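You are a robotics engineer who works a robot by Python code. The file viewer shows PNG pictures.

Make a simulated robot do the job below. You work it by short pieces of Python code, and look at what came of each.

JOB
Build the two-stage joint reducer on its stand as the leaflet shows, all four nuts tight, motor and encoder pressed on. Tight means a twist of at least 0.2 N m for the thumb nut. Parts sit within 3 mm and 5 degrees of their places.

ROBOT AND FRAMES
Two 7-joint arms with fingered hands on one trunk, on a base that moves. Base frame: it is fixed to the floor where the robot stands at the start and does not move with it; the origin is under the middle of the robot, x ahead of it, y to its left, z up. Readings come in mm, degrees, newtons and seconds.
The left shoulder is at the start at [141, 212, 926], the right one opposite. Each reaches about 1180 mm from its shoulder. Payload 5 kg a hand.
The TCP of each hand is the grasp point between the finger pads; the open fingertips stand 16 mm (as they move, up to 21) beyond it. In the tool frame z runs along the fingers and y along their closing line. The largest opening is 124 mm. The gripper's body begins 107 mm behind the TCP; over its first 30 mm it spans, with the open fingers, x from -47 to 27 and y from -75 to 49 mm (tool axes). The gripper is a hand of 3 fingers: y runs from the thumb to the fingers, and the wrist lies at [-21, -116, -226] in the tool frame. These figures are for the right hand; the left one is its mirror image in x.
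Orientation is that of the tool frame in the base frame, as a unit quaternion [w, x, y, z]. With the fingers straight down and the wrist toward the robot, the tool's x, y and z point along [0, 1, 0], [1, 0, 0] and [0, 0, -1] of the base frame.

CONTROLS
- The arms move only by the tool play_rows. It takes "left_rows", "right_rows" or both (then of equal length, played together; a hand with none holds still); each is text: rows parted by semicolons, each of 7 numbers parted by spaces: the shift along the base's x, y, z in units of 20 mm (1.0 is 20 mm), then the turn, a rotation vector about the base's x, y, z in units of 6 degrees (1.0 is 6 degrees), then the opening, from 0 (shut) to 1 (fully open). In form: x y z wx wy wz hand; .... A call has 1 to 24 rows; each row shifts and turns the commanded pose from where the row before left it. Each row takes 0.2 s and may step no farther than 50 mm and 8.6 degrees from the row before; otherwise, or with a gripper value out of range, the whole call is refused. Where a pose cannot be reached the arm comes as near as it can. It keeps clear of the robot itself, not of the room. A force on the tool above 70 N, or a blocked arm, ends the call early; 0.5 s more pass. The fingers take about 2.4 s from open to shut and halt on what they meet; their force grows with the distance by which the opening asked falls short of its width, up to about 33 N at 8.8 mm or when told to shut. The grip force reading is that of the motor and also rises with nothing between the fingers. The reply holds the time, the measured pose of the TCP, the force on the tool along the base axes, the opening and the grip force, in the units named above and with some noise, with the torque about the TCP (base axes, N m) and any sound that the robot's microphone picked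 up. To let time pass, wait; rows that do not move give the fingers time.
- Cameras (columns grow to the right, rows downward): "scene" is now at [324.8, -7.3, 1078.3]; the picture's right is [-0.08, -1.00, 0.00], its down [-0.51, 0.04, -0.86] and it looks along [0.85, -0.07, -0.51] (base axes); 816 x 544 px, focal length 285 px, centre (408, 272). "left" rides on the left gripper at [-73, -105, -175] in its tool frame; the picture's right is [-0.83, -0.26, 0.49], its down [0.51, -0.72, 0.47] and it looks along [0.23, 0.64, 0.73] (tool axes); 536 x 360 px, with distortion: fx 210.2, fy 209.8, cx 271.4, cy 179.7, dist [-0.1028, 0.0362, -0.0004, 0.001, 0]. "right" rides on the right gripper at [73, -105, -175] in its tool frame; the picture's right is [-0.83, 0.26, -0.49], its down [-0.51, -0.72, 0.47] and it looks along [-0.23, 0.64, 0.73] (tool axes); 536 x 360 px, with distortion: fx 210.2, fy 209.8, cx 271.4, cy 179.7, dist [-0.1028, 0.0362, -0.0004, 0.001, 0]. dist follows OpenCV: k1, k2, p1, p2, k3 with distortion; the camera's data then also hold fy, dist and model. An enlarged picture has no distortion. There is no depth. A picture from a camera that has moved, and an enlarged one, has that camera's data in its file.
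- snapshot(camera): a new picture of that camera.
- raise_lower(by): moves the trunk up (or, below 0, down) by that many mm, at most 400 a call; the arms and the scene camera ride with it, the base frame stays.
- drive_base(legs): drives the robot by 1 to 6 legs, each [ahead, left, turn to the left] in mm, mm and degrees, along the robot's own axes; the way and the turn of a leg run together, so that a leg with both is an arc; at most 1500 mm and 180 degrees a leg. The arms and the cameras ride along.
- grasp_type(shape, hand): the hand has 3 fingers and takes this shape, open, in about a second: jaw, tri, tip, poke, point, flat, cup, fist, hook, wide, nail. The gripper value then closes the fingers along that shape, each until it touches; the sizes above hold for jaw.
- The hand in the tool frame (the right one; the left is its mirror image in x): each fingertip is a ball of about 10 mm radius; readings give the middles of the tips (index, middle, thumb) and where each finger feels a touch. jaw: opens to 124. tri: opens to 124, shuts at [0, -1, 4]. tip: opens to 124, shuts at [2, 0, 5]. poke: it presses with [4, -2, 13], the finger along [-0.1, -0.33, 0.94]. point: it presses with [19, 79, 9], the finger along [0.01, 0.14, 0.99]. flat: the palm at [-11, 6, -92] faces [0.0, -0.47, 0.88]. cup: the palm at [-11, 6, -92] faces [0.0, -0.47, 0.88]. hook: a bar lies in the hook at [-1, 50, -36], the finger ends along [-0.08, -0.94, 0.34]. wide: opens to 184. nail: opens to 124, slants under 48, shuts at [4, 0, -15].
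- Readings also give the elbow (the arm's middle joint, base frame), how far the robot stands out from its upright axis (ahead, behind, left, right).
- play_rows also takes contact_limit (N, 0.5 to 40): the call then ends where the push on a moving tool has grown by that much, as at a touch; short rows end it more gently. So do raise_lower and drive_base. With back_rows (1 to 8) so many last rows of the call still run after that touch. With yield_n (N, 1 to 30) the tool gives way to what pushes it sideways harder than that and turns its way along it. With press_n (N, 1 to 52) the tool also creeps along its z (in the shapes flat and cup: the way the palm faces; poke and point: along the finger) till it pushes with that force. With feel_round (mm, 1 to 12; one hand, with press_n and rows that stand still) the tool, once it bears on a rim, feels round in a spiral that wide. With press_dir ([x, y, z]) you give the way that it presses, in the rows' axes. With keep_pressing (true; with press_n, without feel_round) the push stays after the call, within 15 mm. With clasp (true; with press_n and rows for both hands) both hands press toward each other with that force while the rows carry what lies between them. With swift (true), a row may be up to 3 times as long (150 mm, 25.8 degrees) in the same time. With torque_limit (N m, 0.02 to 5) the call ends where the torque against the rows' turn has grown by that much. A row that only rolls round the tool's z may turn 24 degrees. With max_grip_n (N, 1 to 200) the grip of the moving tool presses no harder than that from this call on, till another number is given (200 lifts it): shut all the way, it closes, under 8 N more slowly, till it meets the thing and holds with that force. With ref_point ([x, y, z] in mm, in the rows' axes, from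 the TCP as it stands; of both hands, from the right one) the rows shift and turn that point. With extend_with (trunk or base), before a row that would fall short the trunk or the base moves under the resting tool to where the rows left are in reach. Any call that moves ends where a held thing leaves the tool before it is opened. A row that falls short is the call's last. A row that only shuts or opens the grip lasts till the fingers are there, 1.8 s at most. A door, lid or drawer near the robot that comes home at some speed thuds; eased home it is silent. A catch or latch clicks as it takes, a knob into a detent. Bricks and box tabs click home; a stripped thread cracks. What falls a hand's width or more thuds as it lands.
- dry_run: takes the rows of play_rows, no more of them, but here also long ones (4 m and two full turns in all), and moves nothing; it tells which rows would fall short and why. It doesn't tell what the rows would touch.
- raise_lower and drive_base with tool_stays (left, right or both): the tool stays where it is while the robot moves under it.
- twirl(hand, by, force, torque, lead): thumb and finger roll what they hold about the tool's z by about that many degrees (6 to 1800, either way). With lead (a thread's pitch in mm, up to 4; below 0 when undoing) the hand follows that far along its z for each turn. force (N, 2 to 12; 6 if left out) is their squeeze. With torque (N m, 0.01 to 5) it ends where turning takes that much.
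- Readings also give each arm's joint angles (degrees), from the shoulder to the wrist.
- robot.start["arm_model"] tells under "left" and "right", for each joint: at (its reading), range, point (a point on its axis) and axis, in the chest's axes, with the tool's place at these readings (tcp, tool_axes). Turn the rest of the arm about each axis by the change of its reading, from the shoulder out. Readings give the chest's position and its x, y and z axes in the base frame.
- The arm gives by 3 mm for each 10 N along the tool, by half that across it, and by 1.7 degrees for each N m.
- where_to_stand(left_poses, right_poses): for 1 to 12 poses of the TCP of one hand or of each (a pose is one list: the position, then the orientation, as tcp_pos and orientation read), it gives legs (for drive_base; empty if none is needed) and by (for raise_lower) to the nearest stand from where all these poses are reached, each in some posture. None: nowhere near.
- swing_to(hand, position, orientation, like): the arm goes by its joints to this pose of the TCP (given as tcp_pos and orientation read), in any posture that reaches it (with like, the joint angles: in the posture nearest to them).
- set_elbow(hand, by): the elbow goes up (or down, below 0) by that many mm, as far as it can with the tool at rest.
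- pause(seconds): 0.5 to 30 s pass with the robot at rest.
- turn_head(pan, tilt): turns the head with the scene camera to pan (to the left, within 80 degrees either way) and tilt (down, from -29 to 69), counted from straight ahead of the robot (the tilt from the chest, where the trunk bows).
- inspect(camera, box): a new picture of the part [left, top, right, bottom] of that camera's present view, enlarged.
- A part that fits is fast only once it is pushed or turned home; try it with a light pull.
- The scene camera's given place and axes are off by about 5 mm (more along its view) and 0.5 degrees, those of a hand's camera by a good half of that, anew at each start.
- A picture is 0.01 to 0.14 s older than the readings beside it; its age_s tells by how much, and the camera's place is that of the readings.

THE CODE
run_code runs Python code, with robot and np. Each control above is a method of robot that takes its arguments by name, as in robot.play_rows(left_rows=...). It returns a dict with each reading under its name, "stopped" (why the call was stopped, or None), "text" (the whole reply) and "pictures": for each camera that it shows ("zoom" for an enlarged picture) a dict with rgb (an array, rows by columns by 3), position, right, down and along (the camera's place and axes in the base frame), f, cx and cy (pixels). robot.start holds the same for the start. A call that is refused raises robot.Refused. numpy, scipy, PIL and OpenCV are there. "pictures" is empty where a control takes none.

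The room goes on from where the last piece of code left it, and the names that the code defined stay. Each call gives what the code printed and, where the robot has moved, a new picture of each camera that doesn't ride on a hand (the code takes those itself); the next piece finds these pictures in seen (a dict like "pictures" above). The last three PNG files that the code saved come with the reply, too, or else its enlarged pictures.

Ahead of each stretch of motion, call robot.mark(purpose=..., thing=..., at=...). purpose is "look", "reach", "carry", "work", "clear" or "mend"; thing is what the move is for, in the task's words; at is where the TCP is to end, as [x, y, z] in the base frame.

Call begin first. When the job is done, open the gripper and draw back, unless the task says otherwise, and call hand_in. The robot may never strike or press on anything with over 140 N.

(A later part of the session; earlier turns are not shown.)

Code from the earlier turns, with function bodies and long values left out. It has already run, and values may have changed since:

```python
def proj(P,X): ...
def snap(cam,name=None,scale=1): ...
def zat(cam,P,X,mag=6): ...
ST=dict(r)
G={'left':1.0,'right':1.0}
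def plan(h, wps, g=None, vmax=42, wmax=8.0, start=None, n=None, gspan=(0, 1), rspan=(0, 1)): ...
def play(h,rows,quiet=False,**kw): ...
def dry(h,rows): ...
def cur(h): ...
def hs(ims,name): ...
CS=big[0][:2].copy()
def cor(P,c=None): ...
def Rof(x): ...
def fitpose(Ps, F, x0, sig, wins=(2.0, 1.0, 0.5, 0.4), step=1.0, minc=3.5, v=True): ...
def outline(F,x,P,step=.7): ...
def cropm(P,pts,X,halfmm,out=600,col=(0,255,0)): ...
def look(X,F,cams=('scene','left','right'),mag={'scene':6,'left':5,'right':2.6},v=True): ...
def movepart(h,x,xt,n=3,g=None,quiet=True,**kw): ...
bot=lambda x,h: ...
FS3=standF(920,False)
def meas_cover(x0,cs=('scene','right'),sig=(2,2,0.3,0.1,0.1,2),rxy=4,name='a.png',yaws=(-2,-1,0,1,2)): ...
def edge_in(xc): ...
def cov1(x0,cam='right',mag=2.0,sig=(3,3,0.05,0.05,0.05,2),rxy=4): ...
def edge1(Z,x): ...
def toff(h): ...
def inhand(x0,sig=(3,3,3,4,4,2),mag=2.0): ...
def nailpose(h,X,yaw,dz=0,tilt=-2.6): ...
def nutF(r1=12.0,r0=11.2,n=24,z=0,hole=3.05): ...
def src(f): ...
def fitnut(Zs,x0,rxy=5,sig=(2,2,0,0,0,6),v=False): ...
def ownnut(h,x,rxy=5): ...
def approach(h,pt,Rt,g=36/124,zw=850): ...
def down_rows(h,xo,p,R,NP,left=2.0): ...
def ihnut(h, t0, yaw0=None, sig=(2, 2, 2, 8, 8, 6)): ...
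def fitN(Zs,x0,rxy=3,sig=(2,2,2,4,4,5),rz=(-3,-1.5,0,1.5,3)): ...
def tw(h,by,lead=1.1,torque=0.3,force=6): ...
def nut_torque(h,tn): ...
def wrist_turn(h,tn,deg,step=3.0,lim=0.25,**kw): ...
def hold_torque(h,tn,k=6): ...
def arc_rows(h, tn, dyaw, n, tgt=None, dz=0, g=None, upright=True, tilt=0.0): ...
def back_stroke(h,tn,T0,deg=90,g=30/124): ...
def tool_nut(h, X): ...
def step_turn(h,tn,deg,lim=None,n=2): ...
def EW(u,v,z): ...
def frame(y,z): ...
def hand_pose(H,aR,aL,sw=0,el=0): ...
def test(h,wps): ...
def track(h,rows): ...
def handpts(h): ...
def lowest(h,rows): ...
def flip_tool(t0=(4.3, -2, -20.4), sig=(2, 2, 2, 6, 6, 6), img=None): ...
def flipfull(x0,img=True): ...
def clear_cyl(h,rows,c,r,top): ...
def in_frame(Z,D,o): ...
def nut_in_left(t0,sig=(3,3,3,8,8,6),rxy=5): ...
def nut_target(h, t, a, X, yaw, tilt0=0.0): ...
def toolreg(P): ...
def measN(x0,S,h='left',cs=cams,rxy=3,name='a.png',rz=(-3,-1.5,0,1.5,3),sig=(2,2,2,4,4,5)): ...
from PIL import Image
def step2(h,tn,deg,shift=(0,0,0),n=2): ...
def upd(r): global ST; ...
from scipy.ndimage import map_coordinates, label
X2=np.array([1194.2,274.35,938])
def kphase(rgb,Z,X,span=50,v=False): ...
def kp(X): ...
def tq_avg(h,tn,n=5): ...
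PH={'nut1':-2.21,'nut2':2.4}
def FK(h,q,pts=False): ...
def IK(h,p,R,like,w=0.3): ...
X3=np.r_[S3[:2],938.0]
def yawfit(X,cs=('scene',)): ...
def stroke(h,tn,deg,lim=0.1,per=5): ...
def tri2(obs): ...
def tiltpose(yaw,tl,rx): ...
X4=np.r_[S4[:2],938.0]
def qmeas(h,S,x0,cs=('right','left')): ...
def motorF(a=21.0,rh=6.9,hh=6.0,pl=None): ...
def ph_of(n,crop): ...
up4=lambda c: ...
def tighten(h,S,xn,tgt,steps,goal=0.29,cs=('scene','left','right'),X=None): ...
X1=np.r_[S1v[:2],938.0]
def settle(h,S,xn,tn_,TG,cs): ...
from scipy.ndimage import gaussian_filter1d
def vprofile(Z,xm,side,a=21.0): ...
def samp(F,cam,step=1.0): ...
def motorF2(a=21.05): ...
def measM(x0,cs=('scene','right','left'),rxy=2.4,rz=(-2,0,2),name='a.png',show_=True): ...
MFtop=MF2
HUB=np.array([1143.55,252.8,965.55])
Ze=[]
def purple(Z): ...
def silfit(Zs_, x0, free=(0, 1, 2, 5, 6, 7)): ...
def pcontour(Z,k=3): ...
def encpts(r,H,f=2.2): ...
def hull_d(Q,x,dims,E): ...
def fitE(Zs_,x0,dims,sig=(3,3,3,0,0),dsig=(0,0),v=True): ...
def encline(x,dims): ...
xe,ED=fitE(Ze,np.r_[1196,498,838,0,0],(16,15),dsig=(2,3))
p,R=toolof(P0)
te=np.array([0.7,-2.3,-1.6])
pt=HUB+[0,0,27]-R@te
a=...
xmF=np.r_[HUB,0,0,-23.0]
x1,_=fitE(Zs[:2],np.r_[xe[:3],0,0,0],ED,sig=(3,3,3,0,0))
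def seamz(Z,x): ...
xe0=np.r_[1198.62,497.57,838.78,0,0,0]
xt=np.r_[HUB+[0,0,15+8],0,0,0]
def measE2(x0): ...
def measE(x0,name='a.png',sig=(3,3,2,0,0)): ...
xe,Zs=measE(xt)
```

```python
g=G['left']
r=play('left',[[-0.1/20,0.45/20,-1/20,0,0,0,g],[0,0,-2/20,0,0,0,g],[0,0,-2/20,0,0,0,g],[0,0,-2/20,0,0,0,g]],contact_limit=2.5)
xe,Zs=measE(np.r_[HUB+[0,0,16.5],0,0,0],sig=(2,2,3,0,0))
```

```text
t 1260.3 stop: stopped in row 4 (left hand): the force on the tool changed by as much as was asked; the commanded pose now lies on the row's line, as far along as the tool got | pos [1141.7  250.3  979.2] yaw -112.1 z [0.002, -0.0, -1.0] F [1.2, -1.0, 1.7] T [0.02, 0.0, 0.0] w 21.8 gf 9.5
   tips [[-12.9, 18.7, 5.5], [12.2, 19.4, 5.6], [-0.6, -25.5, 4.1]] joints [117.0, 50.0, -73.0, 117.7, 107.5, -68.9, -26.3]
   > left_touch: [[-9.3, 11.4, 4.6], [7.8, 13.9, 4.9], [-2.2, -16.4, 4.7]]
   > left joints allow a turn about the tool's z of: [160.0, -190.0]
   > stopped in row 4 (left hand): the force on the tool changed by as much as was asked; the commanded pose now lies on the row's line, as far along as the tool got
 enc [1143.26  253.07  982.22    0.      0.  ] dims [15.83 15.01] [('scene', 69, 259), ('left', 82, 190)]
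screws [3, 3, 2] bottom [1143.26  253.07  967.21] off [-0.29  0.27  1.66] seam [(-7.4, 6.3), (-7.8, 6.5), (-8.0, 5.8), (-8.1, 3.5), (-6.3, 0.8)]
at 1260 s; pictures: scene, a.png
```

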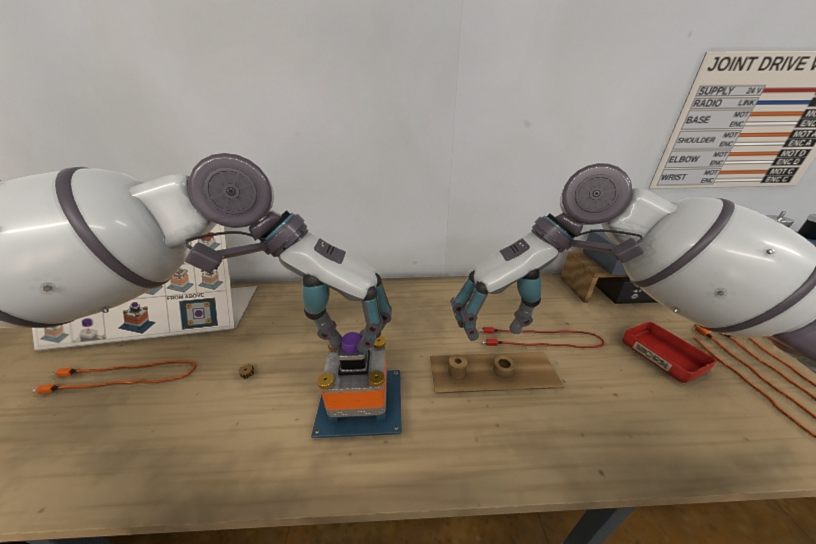

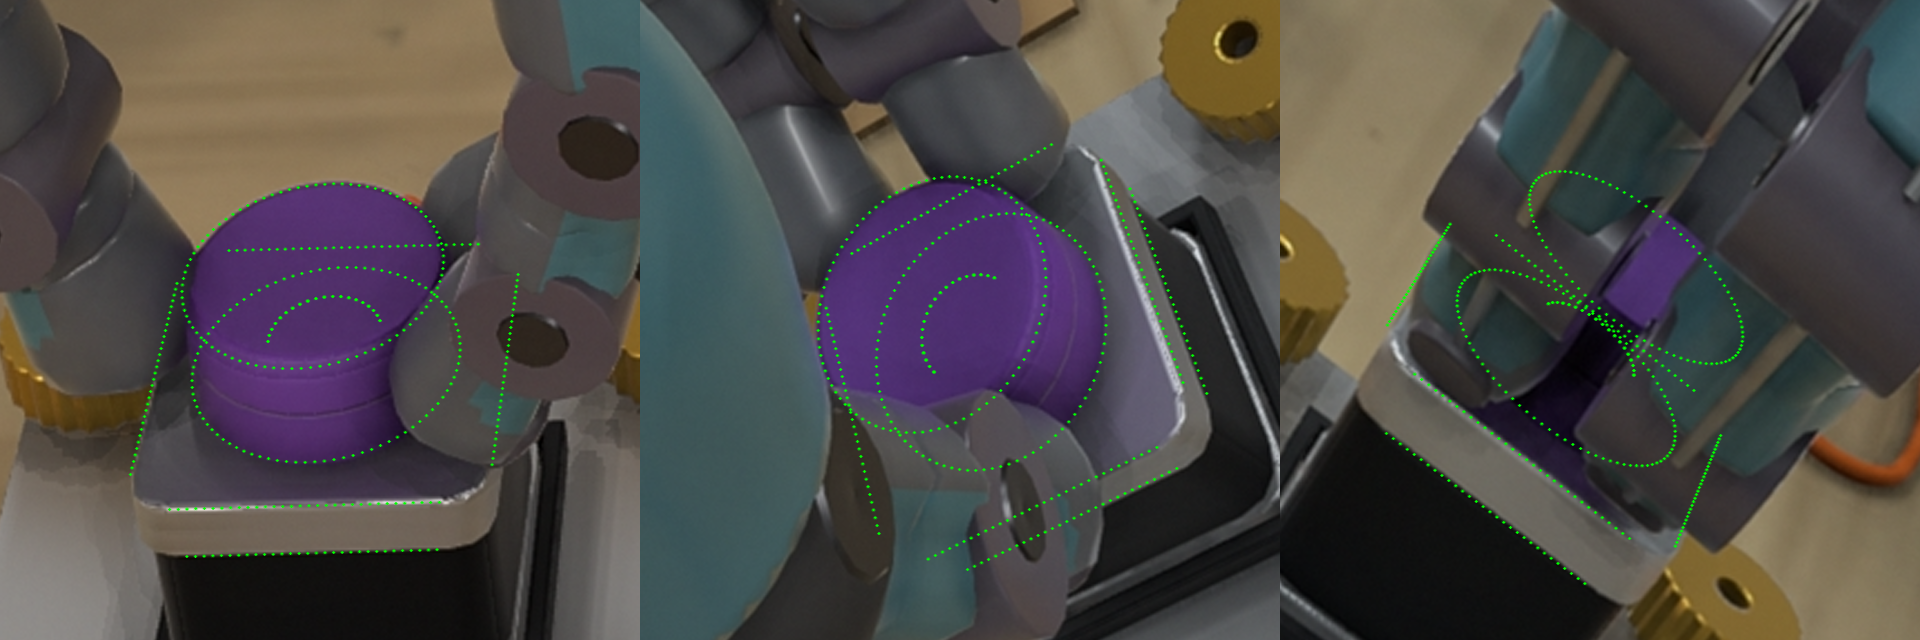

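```python
robot.mark(purpose='work',thing='press the encoder on',at=[1142,250.5,978])
r=play('left',[[0,0,0,0,0,0,0]]*2,max_grip_n=22); 
r=play('left',[[0,0,0,0,0,0,0]]*7,press_n=13)
xe,Zs=measE(np.r_[HUB+[0,0,15.5],0,0,0],sig=(2,2,3,0,0))
```

```text
t 1261.0 stop: None | pos [1141.8  250.4  979.1] yaw -112.1 z [0.0, -0.0, -1.0] F [0.1, 0.4, -0.3] T [-0.05, -0.02, -0.01] w 20.7 gf 22.6
   tips [[-12.8, 17.8, 4.9], [12.8, 18.2, 3.6], [-0.3, -23.9, 4.1]] joints [117.0, 50.0, -73.0, 117.7, 107.6, -68.9, -26.3]
   > left_mean force: [0.46, 0.36, 0.63]
   > left_touch: [[-9.7, 11.9, 4.4], [9.5, 13.1, 4.2], [-0.7, -16.4, 4.7]]
   > right_mean force: [-0.32, 0.42, 0.02]
   > left joints allow a turn about the tool's z of: [160.0, -190.0]
   >> heard : snap
t 1262.5 stop: None | pos [1142.6  250.2  977. ] yaw -112.0 z [-0.003, -0.007, -1.0] F [2.5, 0.4, 12.7] T [-0.12, 0.19, 0.0] w 21.5 gf 22.3
   tips [[-12.8, 17.8, 4.9], [12.8, 18.2, 3.6], [0.1, -24.2, 2.7]] joints [116.5, 50.1, -72.8, 117.6, 107.5, -68.5, -26.5]
   > left_mean force: [1.7, 0.76, 10.85]
   > left_touch: [[-8.6, 14.7, 10.1], [8.5, 11.6, 4.1], [-1.3, -16.9, 3.8]]
   > right_mean force: [0.07, -0.11, 0.14]
   > left joints allow a turn about the tool's z of: [160.0, -190.0]
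   > heard: snap
 enc [1143.46  252.99  980.95    0.      0.  ] dims [15.83 15.01] [('scene', 83, 229), ('left', 84, 188)]
screws [3, 3, 3] bottom [1143.46  252.99  965.94] off [-0.09  0.19  0.39] seam [(-7.5, 6.9), (-7.7, 7.0), (-7.8, 6.5), (-7.9, 2.5), (-6.8, 0.6)]
at 1263 s; pictures: scene, a.png
```

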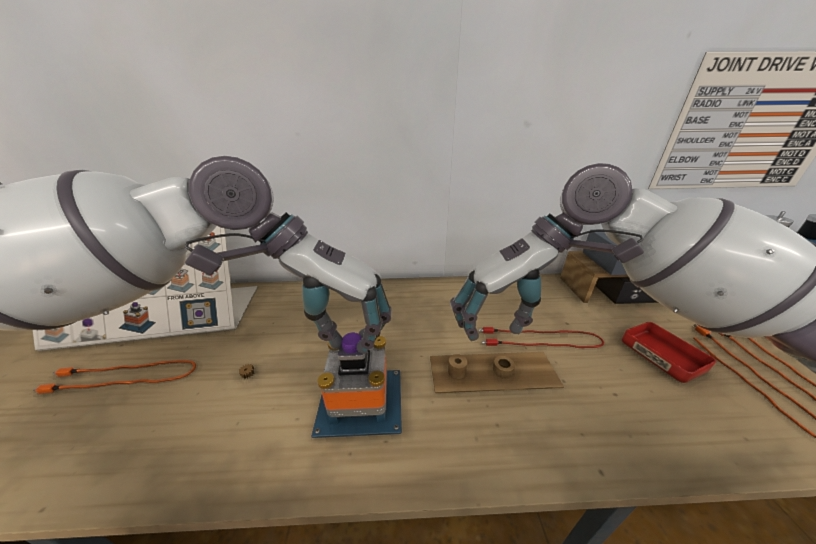

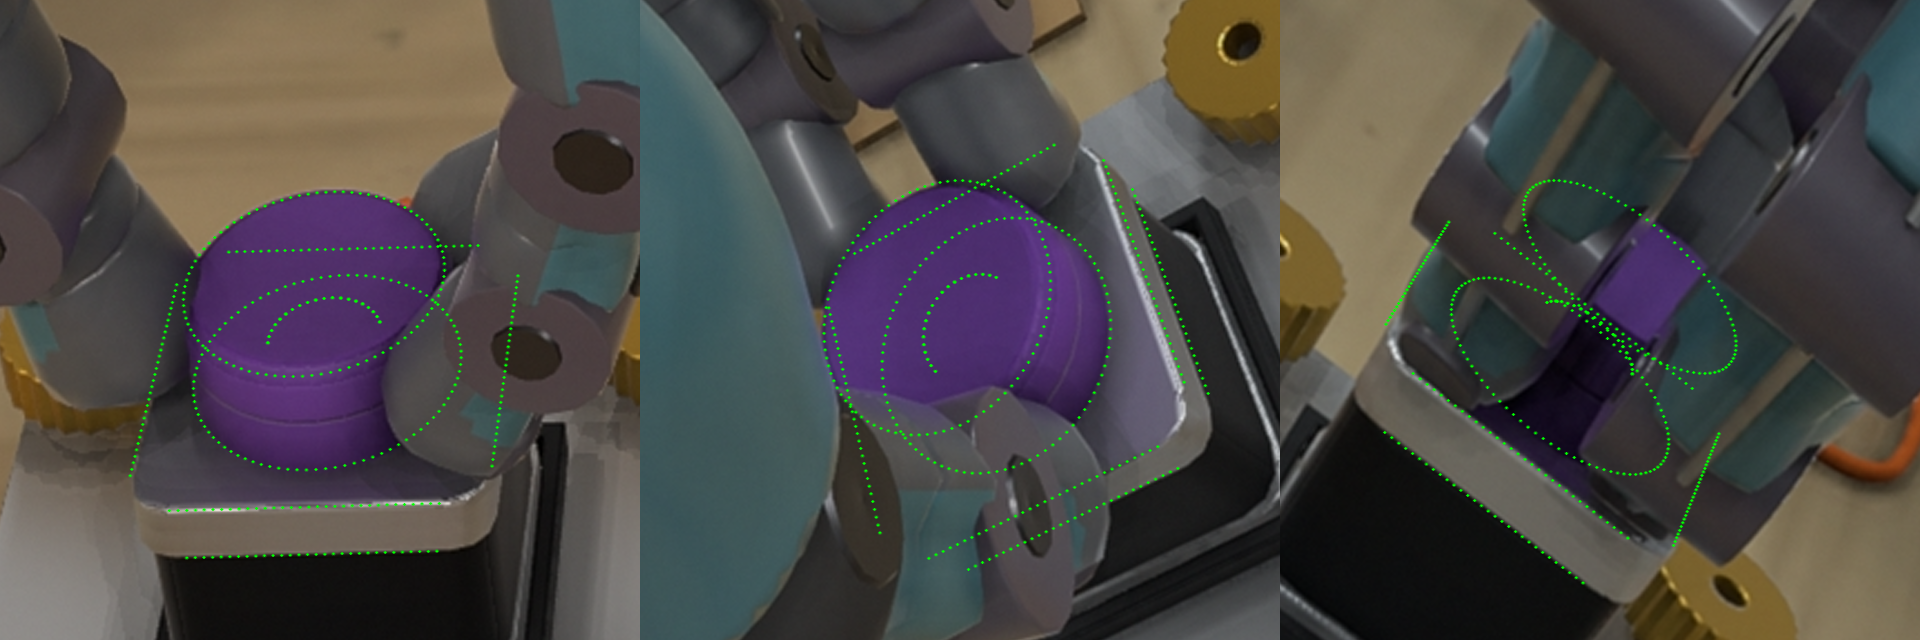

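```python
robot.mark(purpose='work',thing='try the encoder with a light pull',at=[1142.5,250.3,978])
F=np.array([2.0,0.5,12.7]); heard=[]
for i in range(7):
    dz=float(np.clip((F[2]+1.8)/3.0*0.75,0.4,3.5))
    r=play('left',[[F[0]*0.1/20,F[1]*0.1/20,dz/40,0,0,0,0],[0,0,dz/40,0,0,0,0]]+[[0,0,0,0,0,0,0]]*3,quiet=True)
    F=np.array(ST['left_mean force']); print(round(dz,2),F,ST['left_ft_force'],ST['left_ft_torque'],ST['left_tcp_pos'])
    if 'heard' in r: heard.append(r['heard']); break
    if F[2]<-1.2: break
xe2,Zs=measE(xe,sig=(2,2,3,0,0))
```

```text
3.5 [0.22 0.23 3.3 ] [-0.2, -0.5, 3.9] [-0.04, 0.09, -0.01] [1141.9, 250.5, 978.2]
1.27 [0.13 0.19 3.1 ] [-0.6, 1.0, 2.1] [-0.05, 0.12, 0.01] [1141.9, 250.5, 978.2]
1.23 [0.73 0.69 0.45] [0.4, 1.4, 0.8] [-0.04, 0.07, -0.02] [1141.9, 250.4, 978.3]
0.56 [1.11 0.15 1.01] [1.6, -0.5, 1.1] [-0.02, 0.03, 0.05] [1142.0, 250.2, 978.5]
0.7 [-0.11  0.5  -1.7 ] [-0.7, -0.3, -3.0] [-0.05, -0.01, 0.03] [1142.1, 250.3, 978.7]
 enc [1143.28  253.06  981.06    0.      0.  ] dims [15.83 15.01] [('scene', 77, 243), ('left', 85, 187)]
screws [3, 3, 2] bottom [1143.28  253.06  966.05] off [-0.27  0.26  0.5 ] seam [(-7.2, 6.6), (-7.5, 6.4), (-7.7, 6.3), (-7.8, 3.6), (-5.1, 0.6)]
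at 1268 s; pictures: scene, a.png
```

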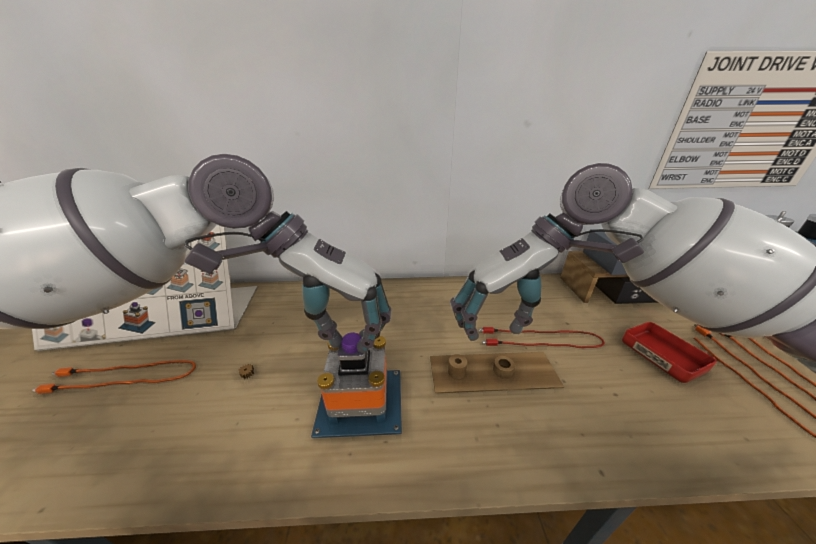

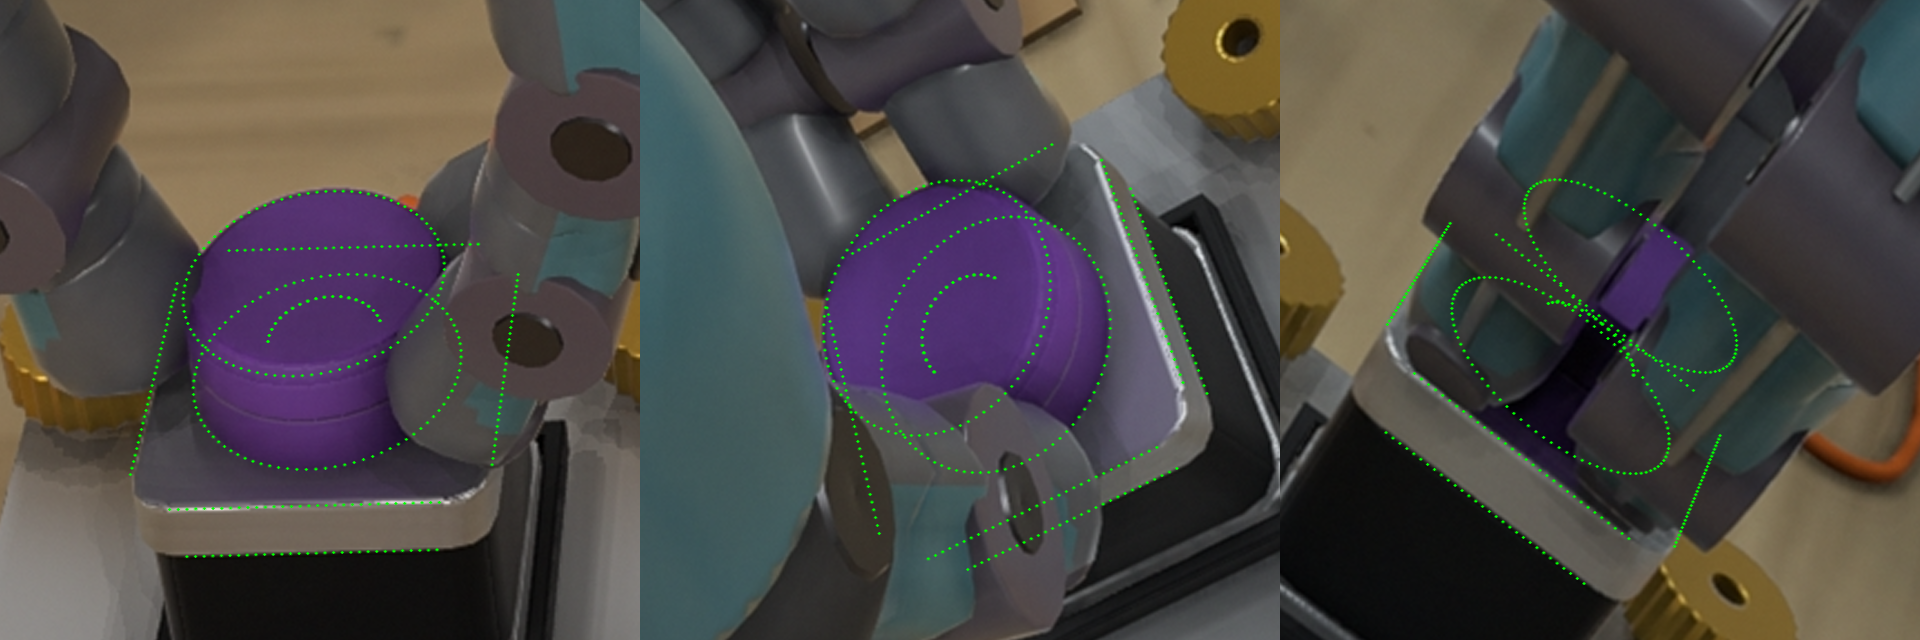

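```python
robot.mark(purpose='clear',thing='let go of the encoder and draw back',at=[1150,490,1010])
r=play('left',[[0,0,0,0,0,0,56/124]],max_grip_n=200)
p,R=cur('left')
a=plan('left',[(p+[0,0,28],None),(p+[2,50,46],None),(np.array([1150,490,1010]),R)],g=80/124,gspan=(0.3,1))
if ST['left_grip_width']>48 and dry('left',a): r=play('left',a)
xe3,Zs=measE(xe2,sig=(2,2,3,0,0))
for n_,X in (('nut1',X1),('nut2',X2),('nut3',X3),('nut4',X4)):
    y=yawfit(X,('scene',)); k=kp(X)[0]; print(n_,y,k,'was',PH[n_])
Image.fromarray(zat('scene',snap('scene'),np.r_[CS[:2],915],3.6)['rgb']).save('b.png')
```

```text
t 1269.6 stop: None | pos [1143.2  250.9  978.7] yaw -112.0 z [0.002, -0.002, -1.0] F [-0.1, 0.5, -0.2] T [0.0, 0.0, 0.01] w 55.9 gf 0.1
   tips [[-11.3, 37.2, 4.4], [11.9, 38.4, 4.8], [0.0, -39.5, 3.6]] joints [116.7, 50.0, -72.7, 117.6, 107.4, -69.1, -26.2]
   > left_mean force: [0.2, -0.13, -0.86]
   > right_mean force: [0.12, -0.08, -0.04]
   > left joints allow a turn about the tool's z of: [160.0, -190.0]
t 1272.1 stop: None | pos [1152.5  489.8 1008. ] yaw -112.0 z [0.001, -0.004, -1.0] F [0.1, -0.2, 0.0] T [-0.04, -0.01, 0.03] w 79.2 gf 0.0
   tips [[-13.2, 50.1, 5.6], [13.1, 49.1, 5.3], [0.6, -50.2, 3.8]] joints [111.4, 78.4, -63.5, 122.3, 123.2, -78.1, -47.8]
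   > left joints allow a turn about the tool's z of: [140.0, -80.0]
Traceback (most recent call last):
  File "code441", line 6, in <module>
    xe3,Zs=measE(xe2,sig=(2,2,3,0,0))
           ~~~~~^^^^^^^^^^^^^^^^^^^^^
  File "code437", line 11, in measE
    x,_=fitE(Zs[:2],np.array(x0,float),ED,sig=sig)
        ~~~~^^^^^^^^^^^^^^^^^^^^^^^^^^^^^^^^^^^^^^
  File "code431", line 21, in fitE
    Qs=[cor(Z) for Z in Zs_]; Es=[pcontour(Z) for Z in Zs_]
                                  ~~~~~~~~^^^
  File "code431", line 10, in pcontour
    c=np.vstack([x[:,0,:] for x in cs_]).astype(float); return ((c+0.5)/k-0.5)[::6]
      ~~~~~~~~~^^^^^^^^^^^^^^^^^^^^^^^^^
ValueError: need at least one array to concatenate
at 1272 s; pictures: scene, 7544_zoom.png, 7545_zoom.png, 7546_zoom.png
```

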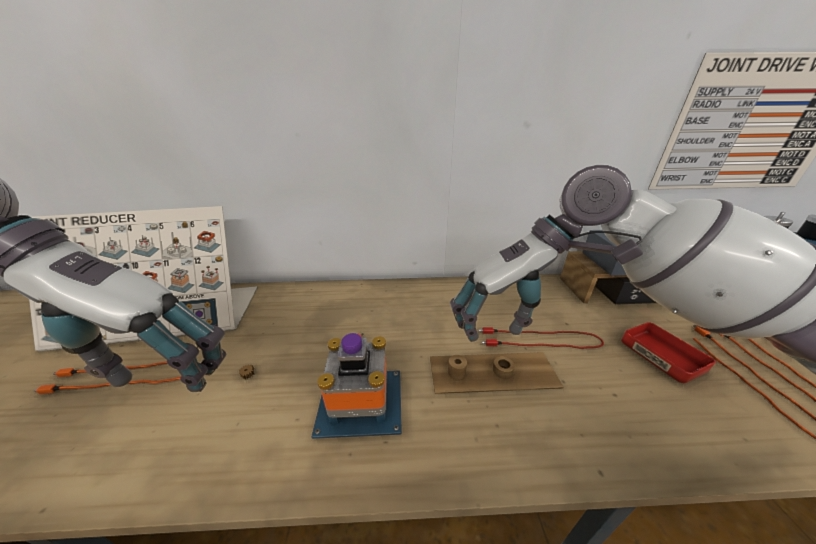

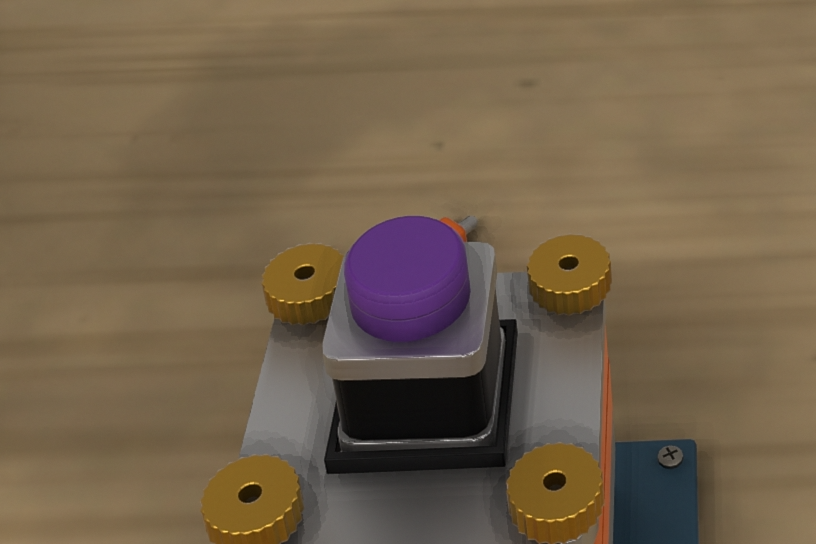

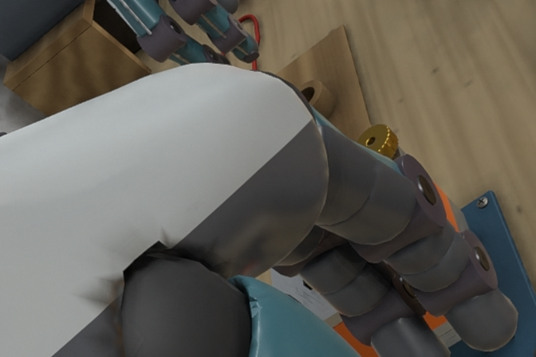

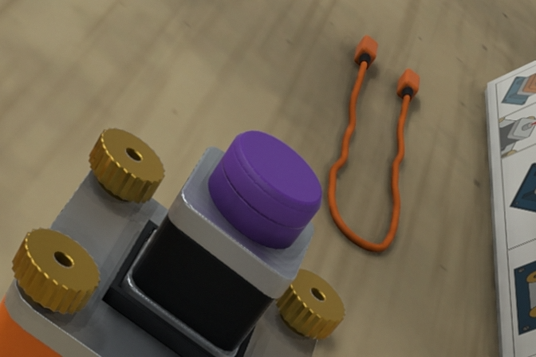

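```python
cs=('scene','right')
L=look(np.r_[CS[:2],915],FS3,cams=cs,mag={'scene':4,'right':2.0},v=False); Zs=[]
for c in cs:
    z=zat(c,L[c+'0'],np.r_[HUB[:2],965],6); z['dc']=L[c+'0']['dc']; Zs.append(z)
x,_=fitE(Zs,xe2,ED,sig=(2,2,2,0,0)); print('encoder off',bot(x,15)-HUB)
xm=fitpose(Zs,MFtop[:4]+MFtop[6:],xmF,(1,1,1,1,1,1),wins=(0.8,0.5,0.4))
for n_,X in (('nut1',X1),('nut2',X2),('nut3',X3),('nut4',X4)):
    y=yawfit(X,('scene',)); k=kp(X)[0]; print(n_,y,k,'was',PH[n_])
Image.fromarray(zat('scene',snap('scene'),np.r_[CS[:2],905],3.3)['rgb']).save('a.png')
Image.fromarray(zat('right',snap('right'),np.r_[CS[:2],915],3.0)['rgb']).save('b.png')
```

```text
enc [1144.04  252.79  980.19    0.      0.  ] dims [15.83 15.01] [('scene', 138, 218), ('right', 69, 213)]
encoder off [ 0.49 -0.01 -0.36]
  fit [1144.02  252.73  965.35   -1.22    0.23  -23.12] [('scene', 110, 127), ('right', 129, 140)]
nut1 [1092.47  231.86  938.      0.      0.      4.75] 4.9 was (np.float64(4.2), 4.35)
nut2 [1193.61  274.43  938.      0.      0.     -4.59] -5.04 was (np.float64(-4.9), -5.38)
nut3 [1164.34  202.47  938.      0.      0.     -6.71] -6.65 was (np.float64(-7.2), -6.92)
nut4 [1121.78  303.75  938.      0.      0.     -0.33] -1.34 was (np.float64(-0.8), -1.81)
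at 1272 s; pictures: a.png, b.png
```

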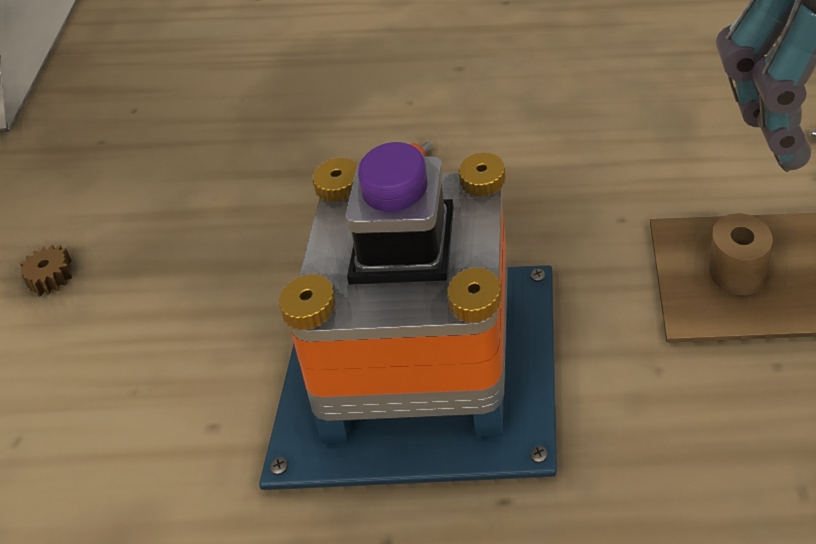

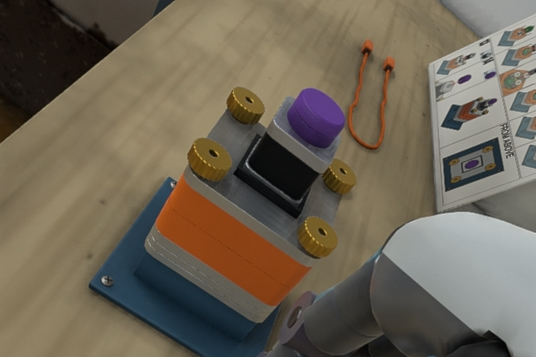

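Request:
hand_in()

```text
Handed in.
```

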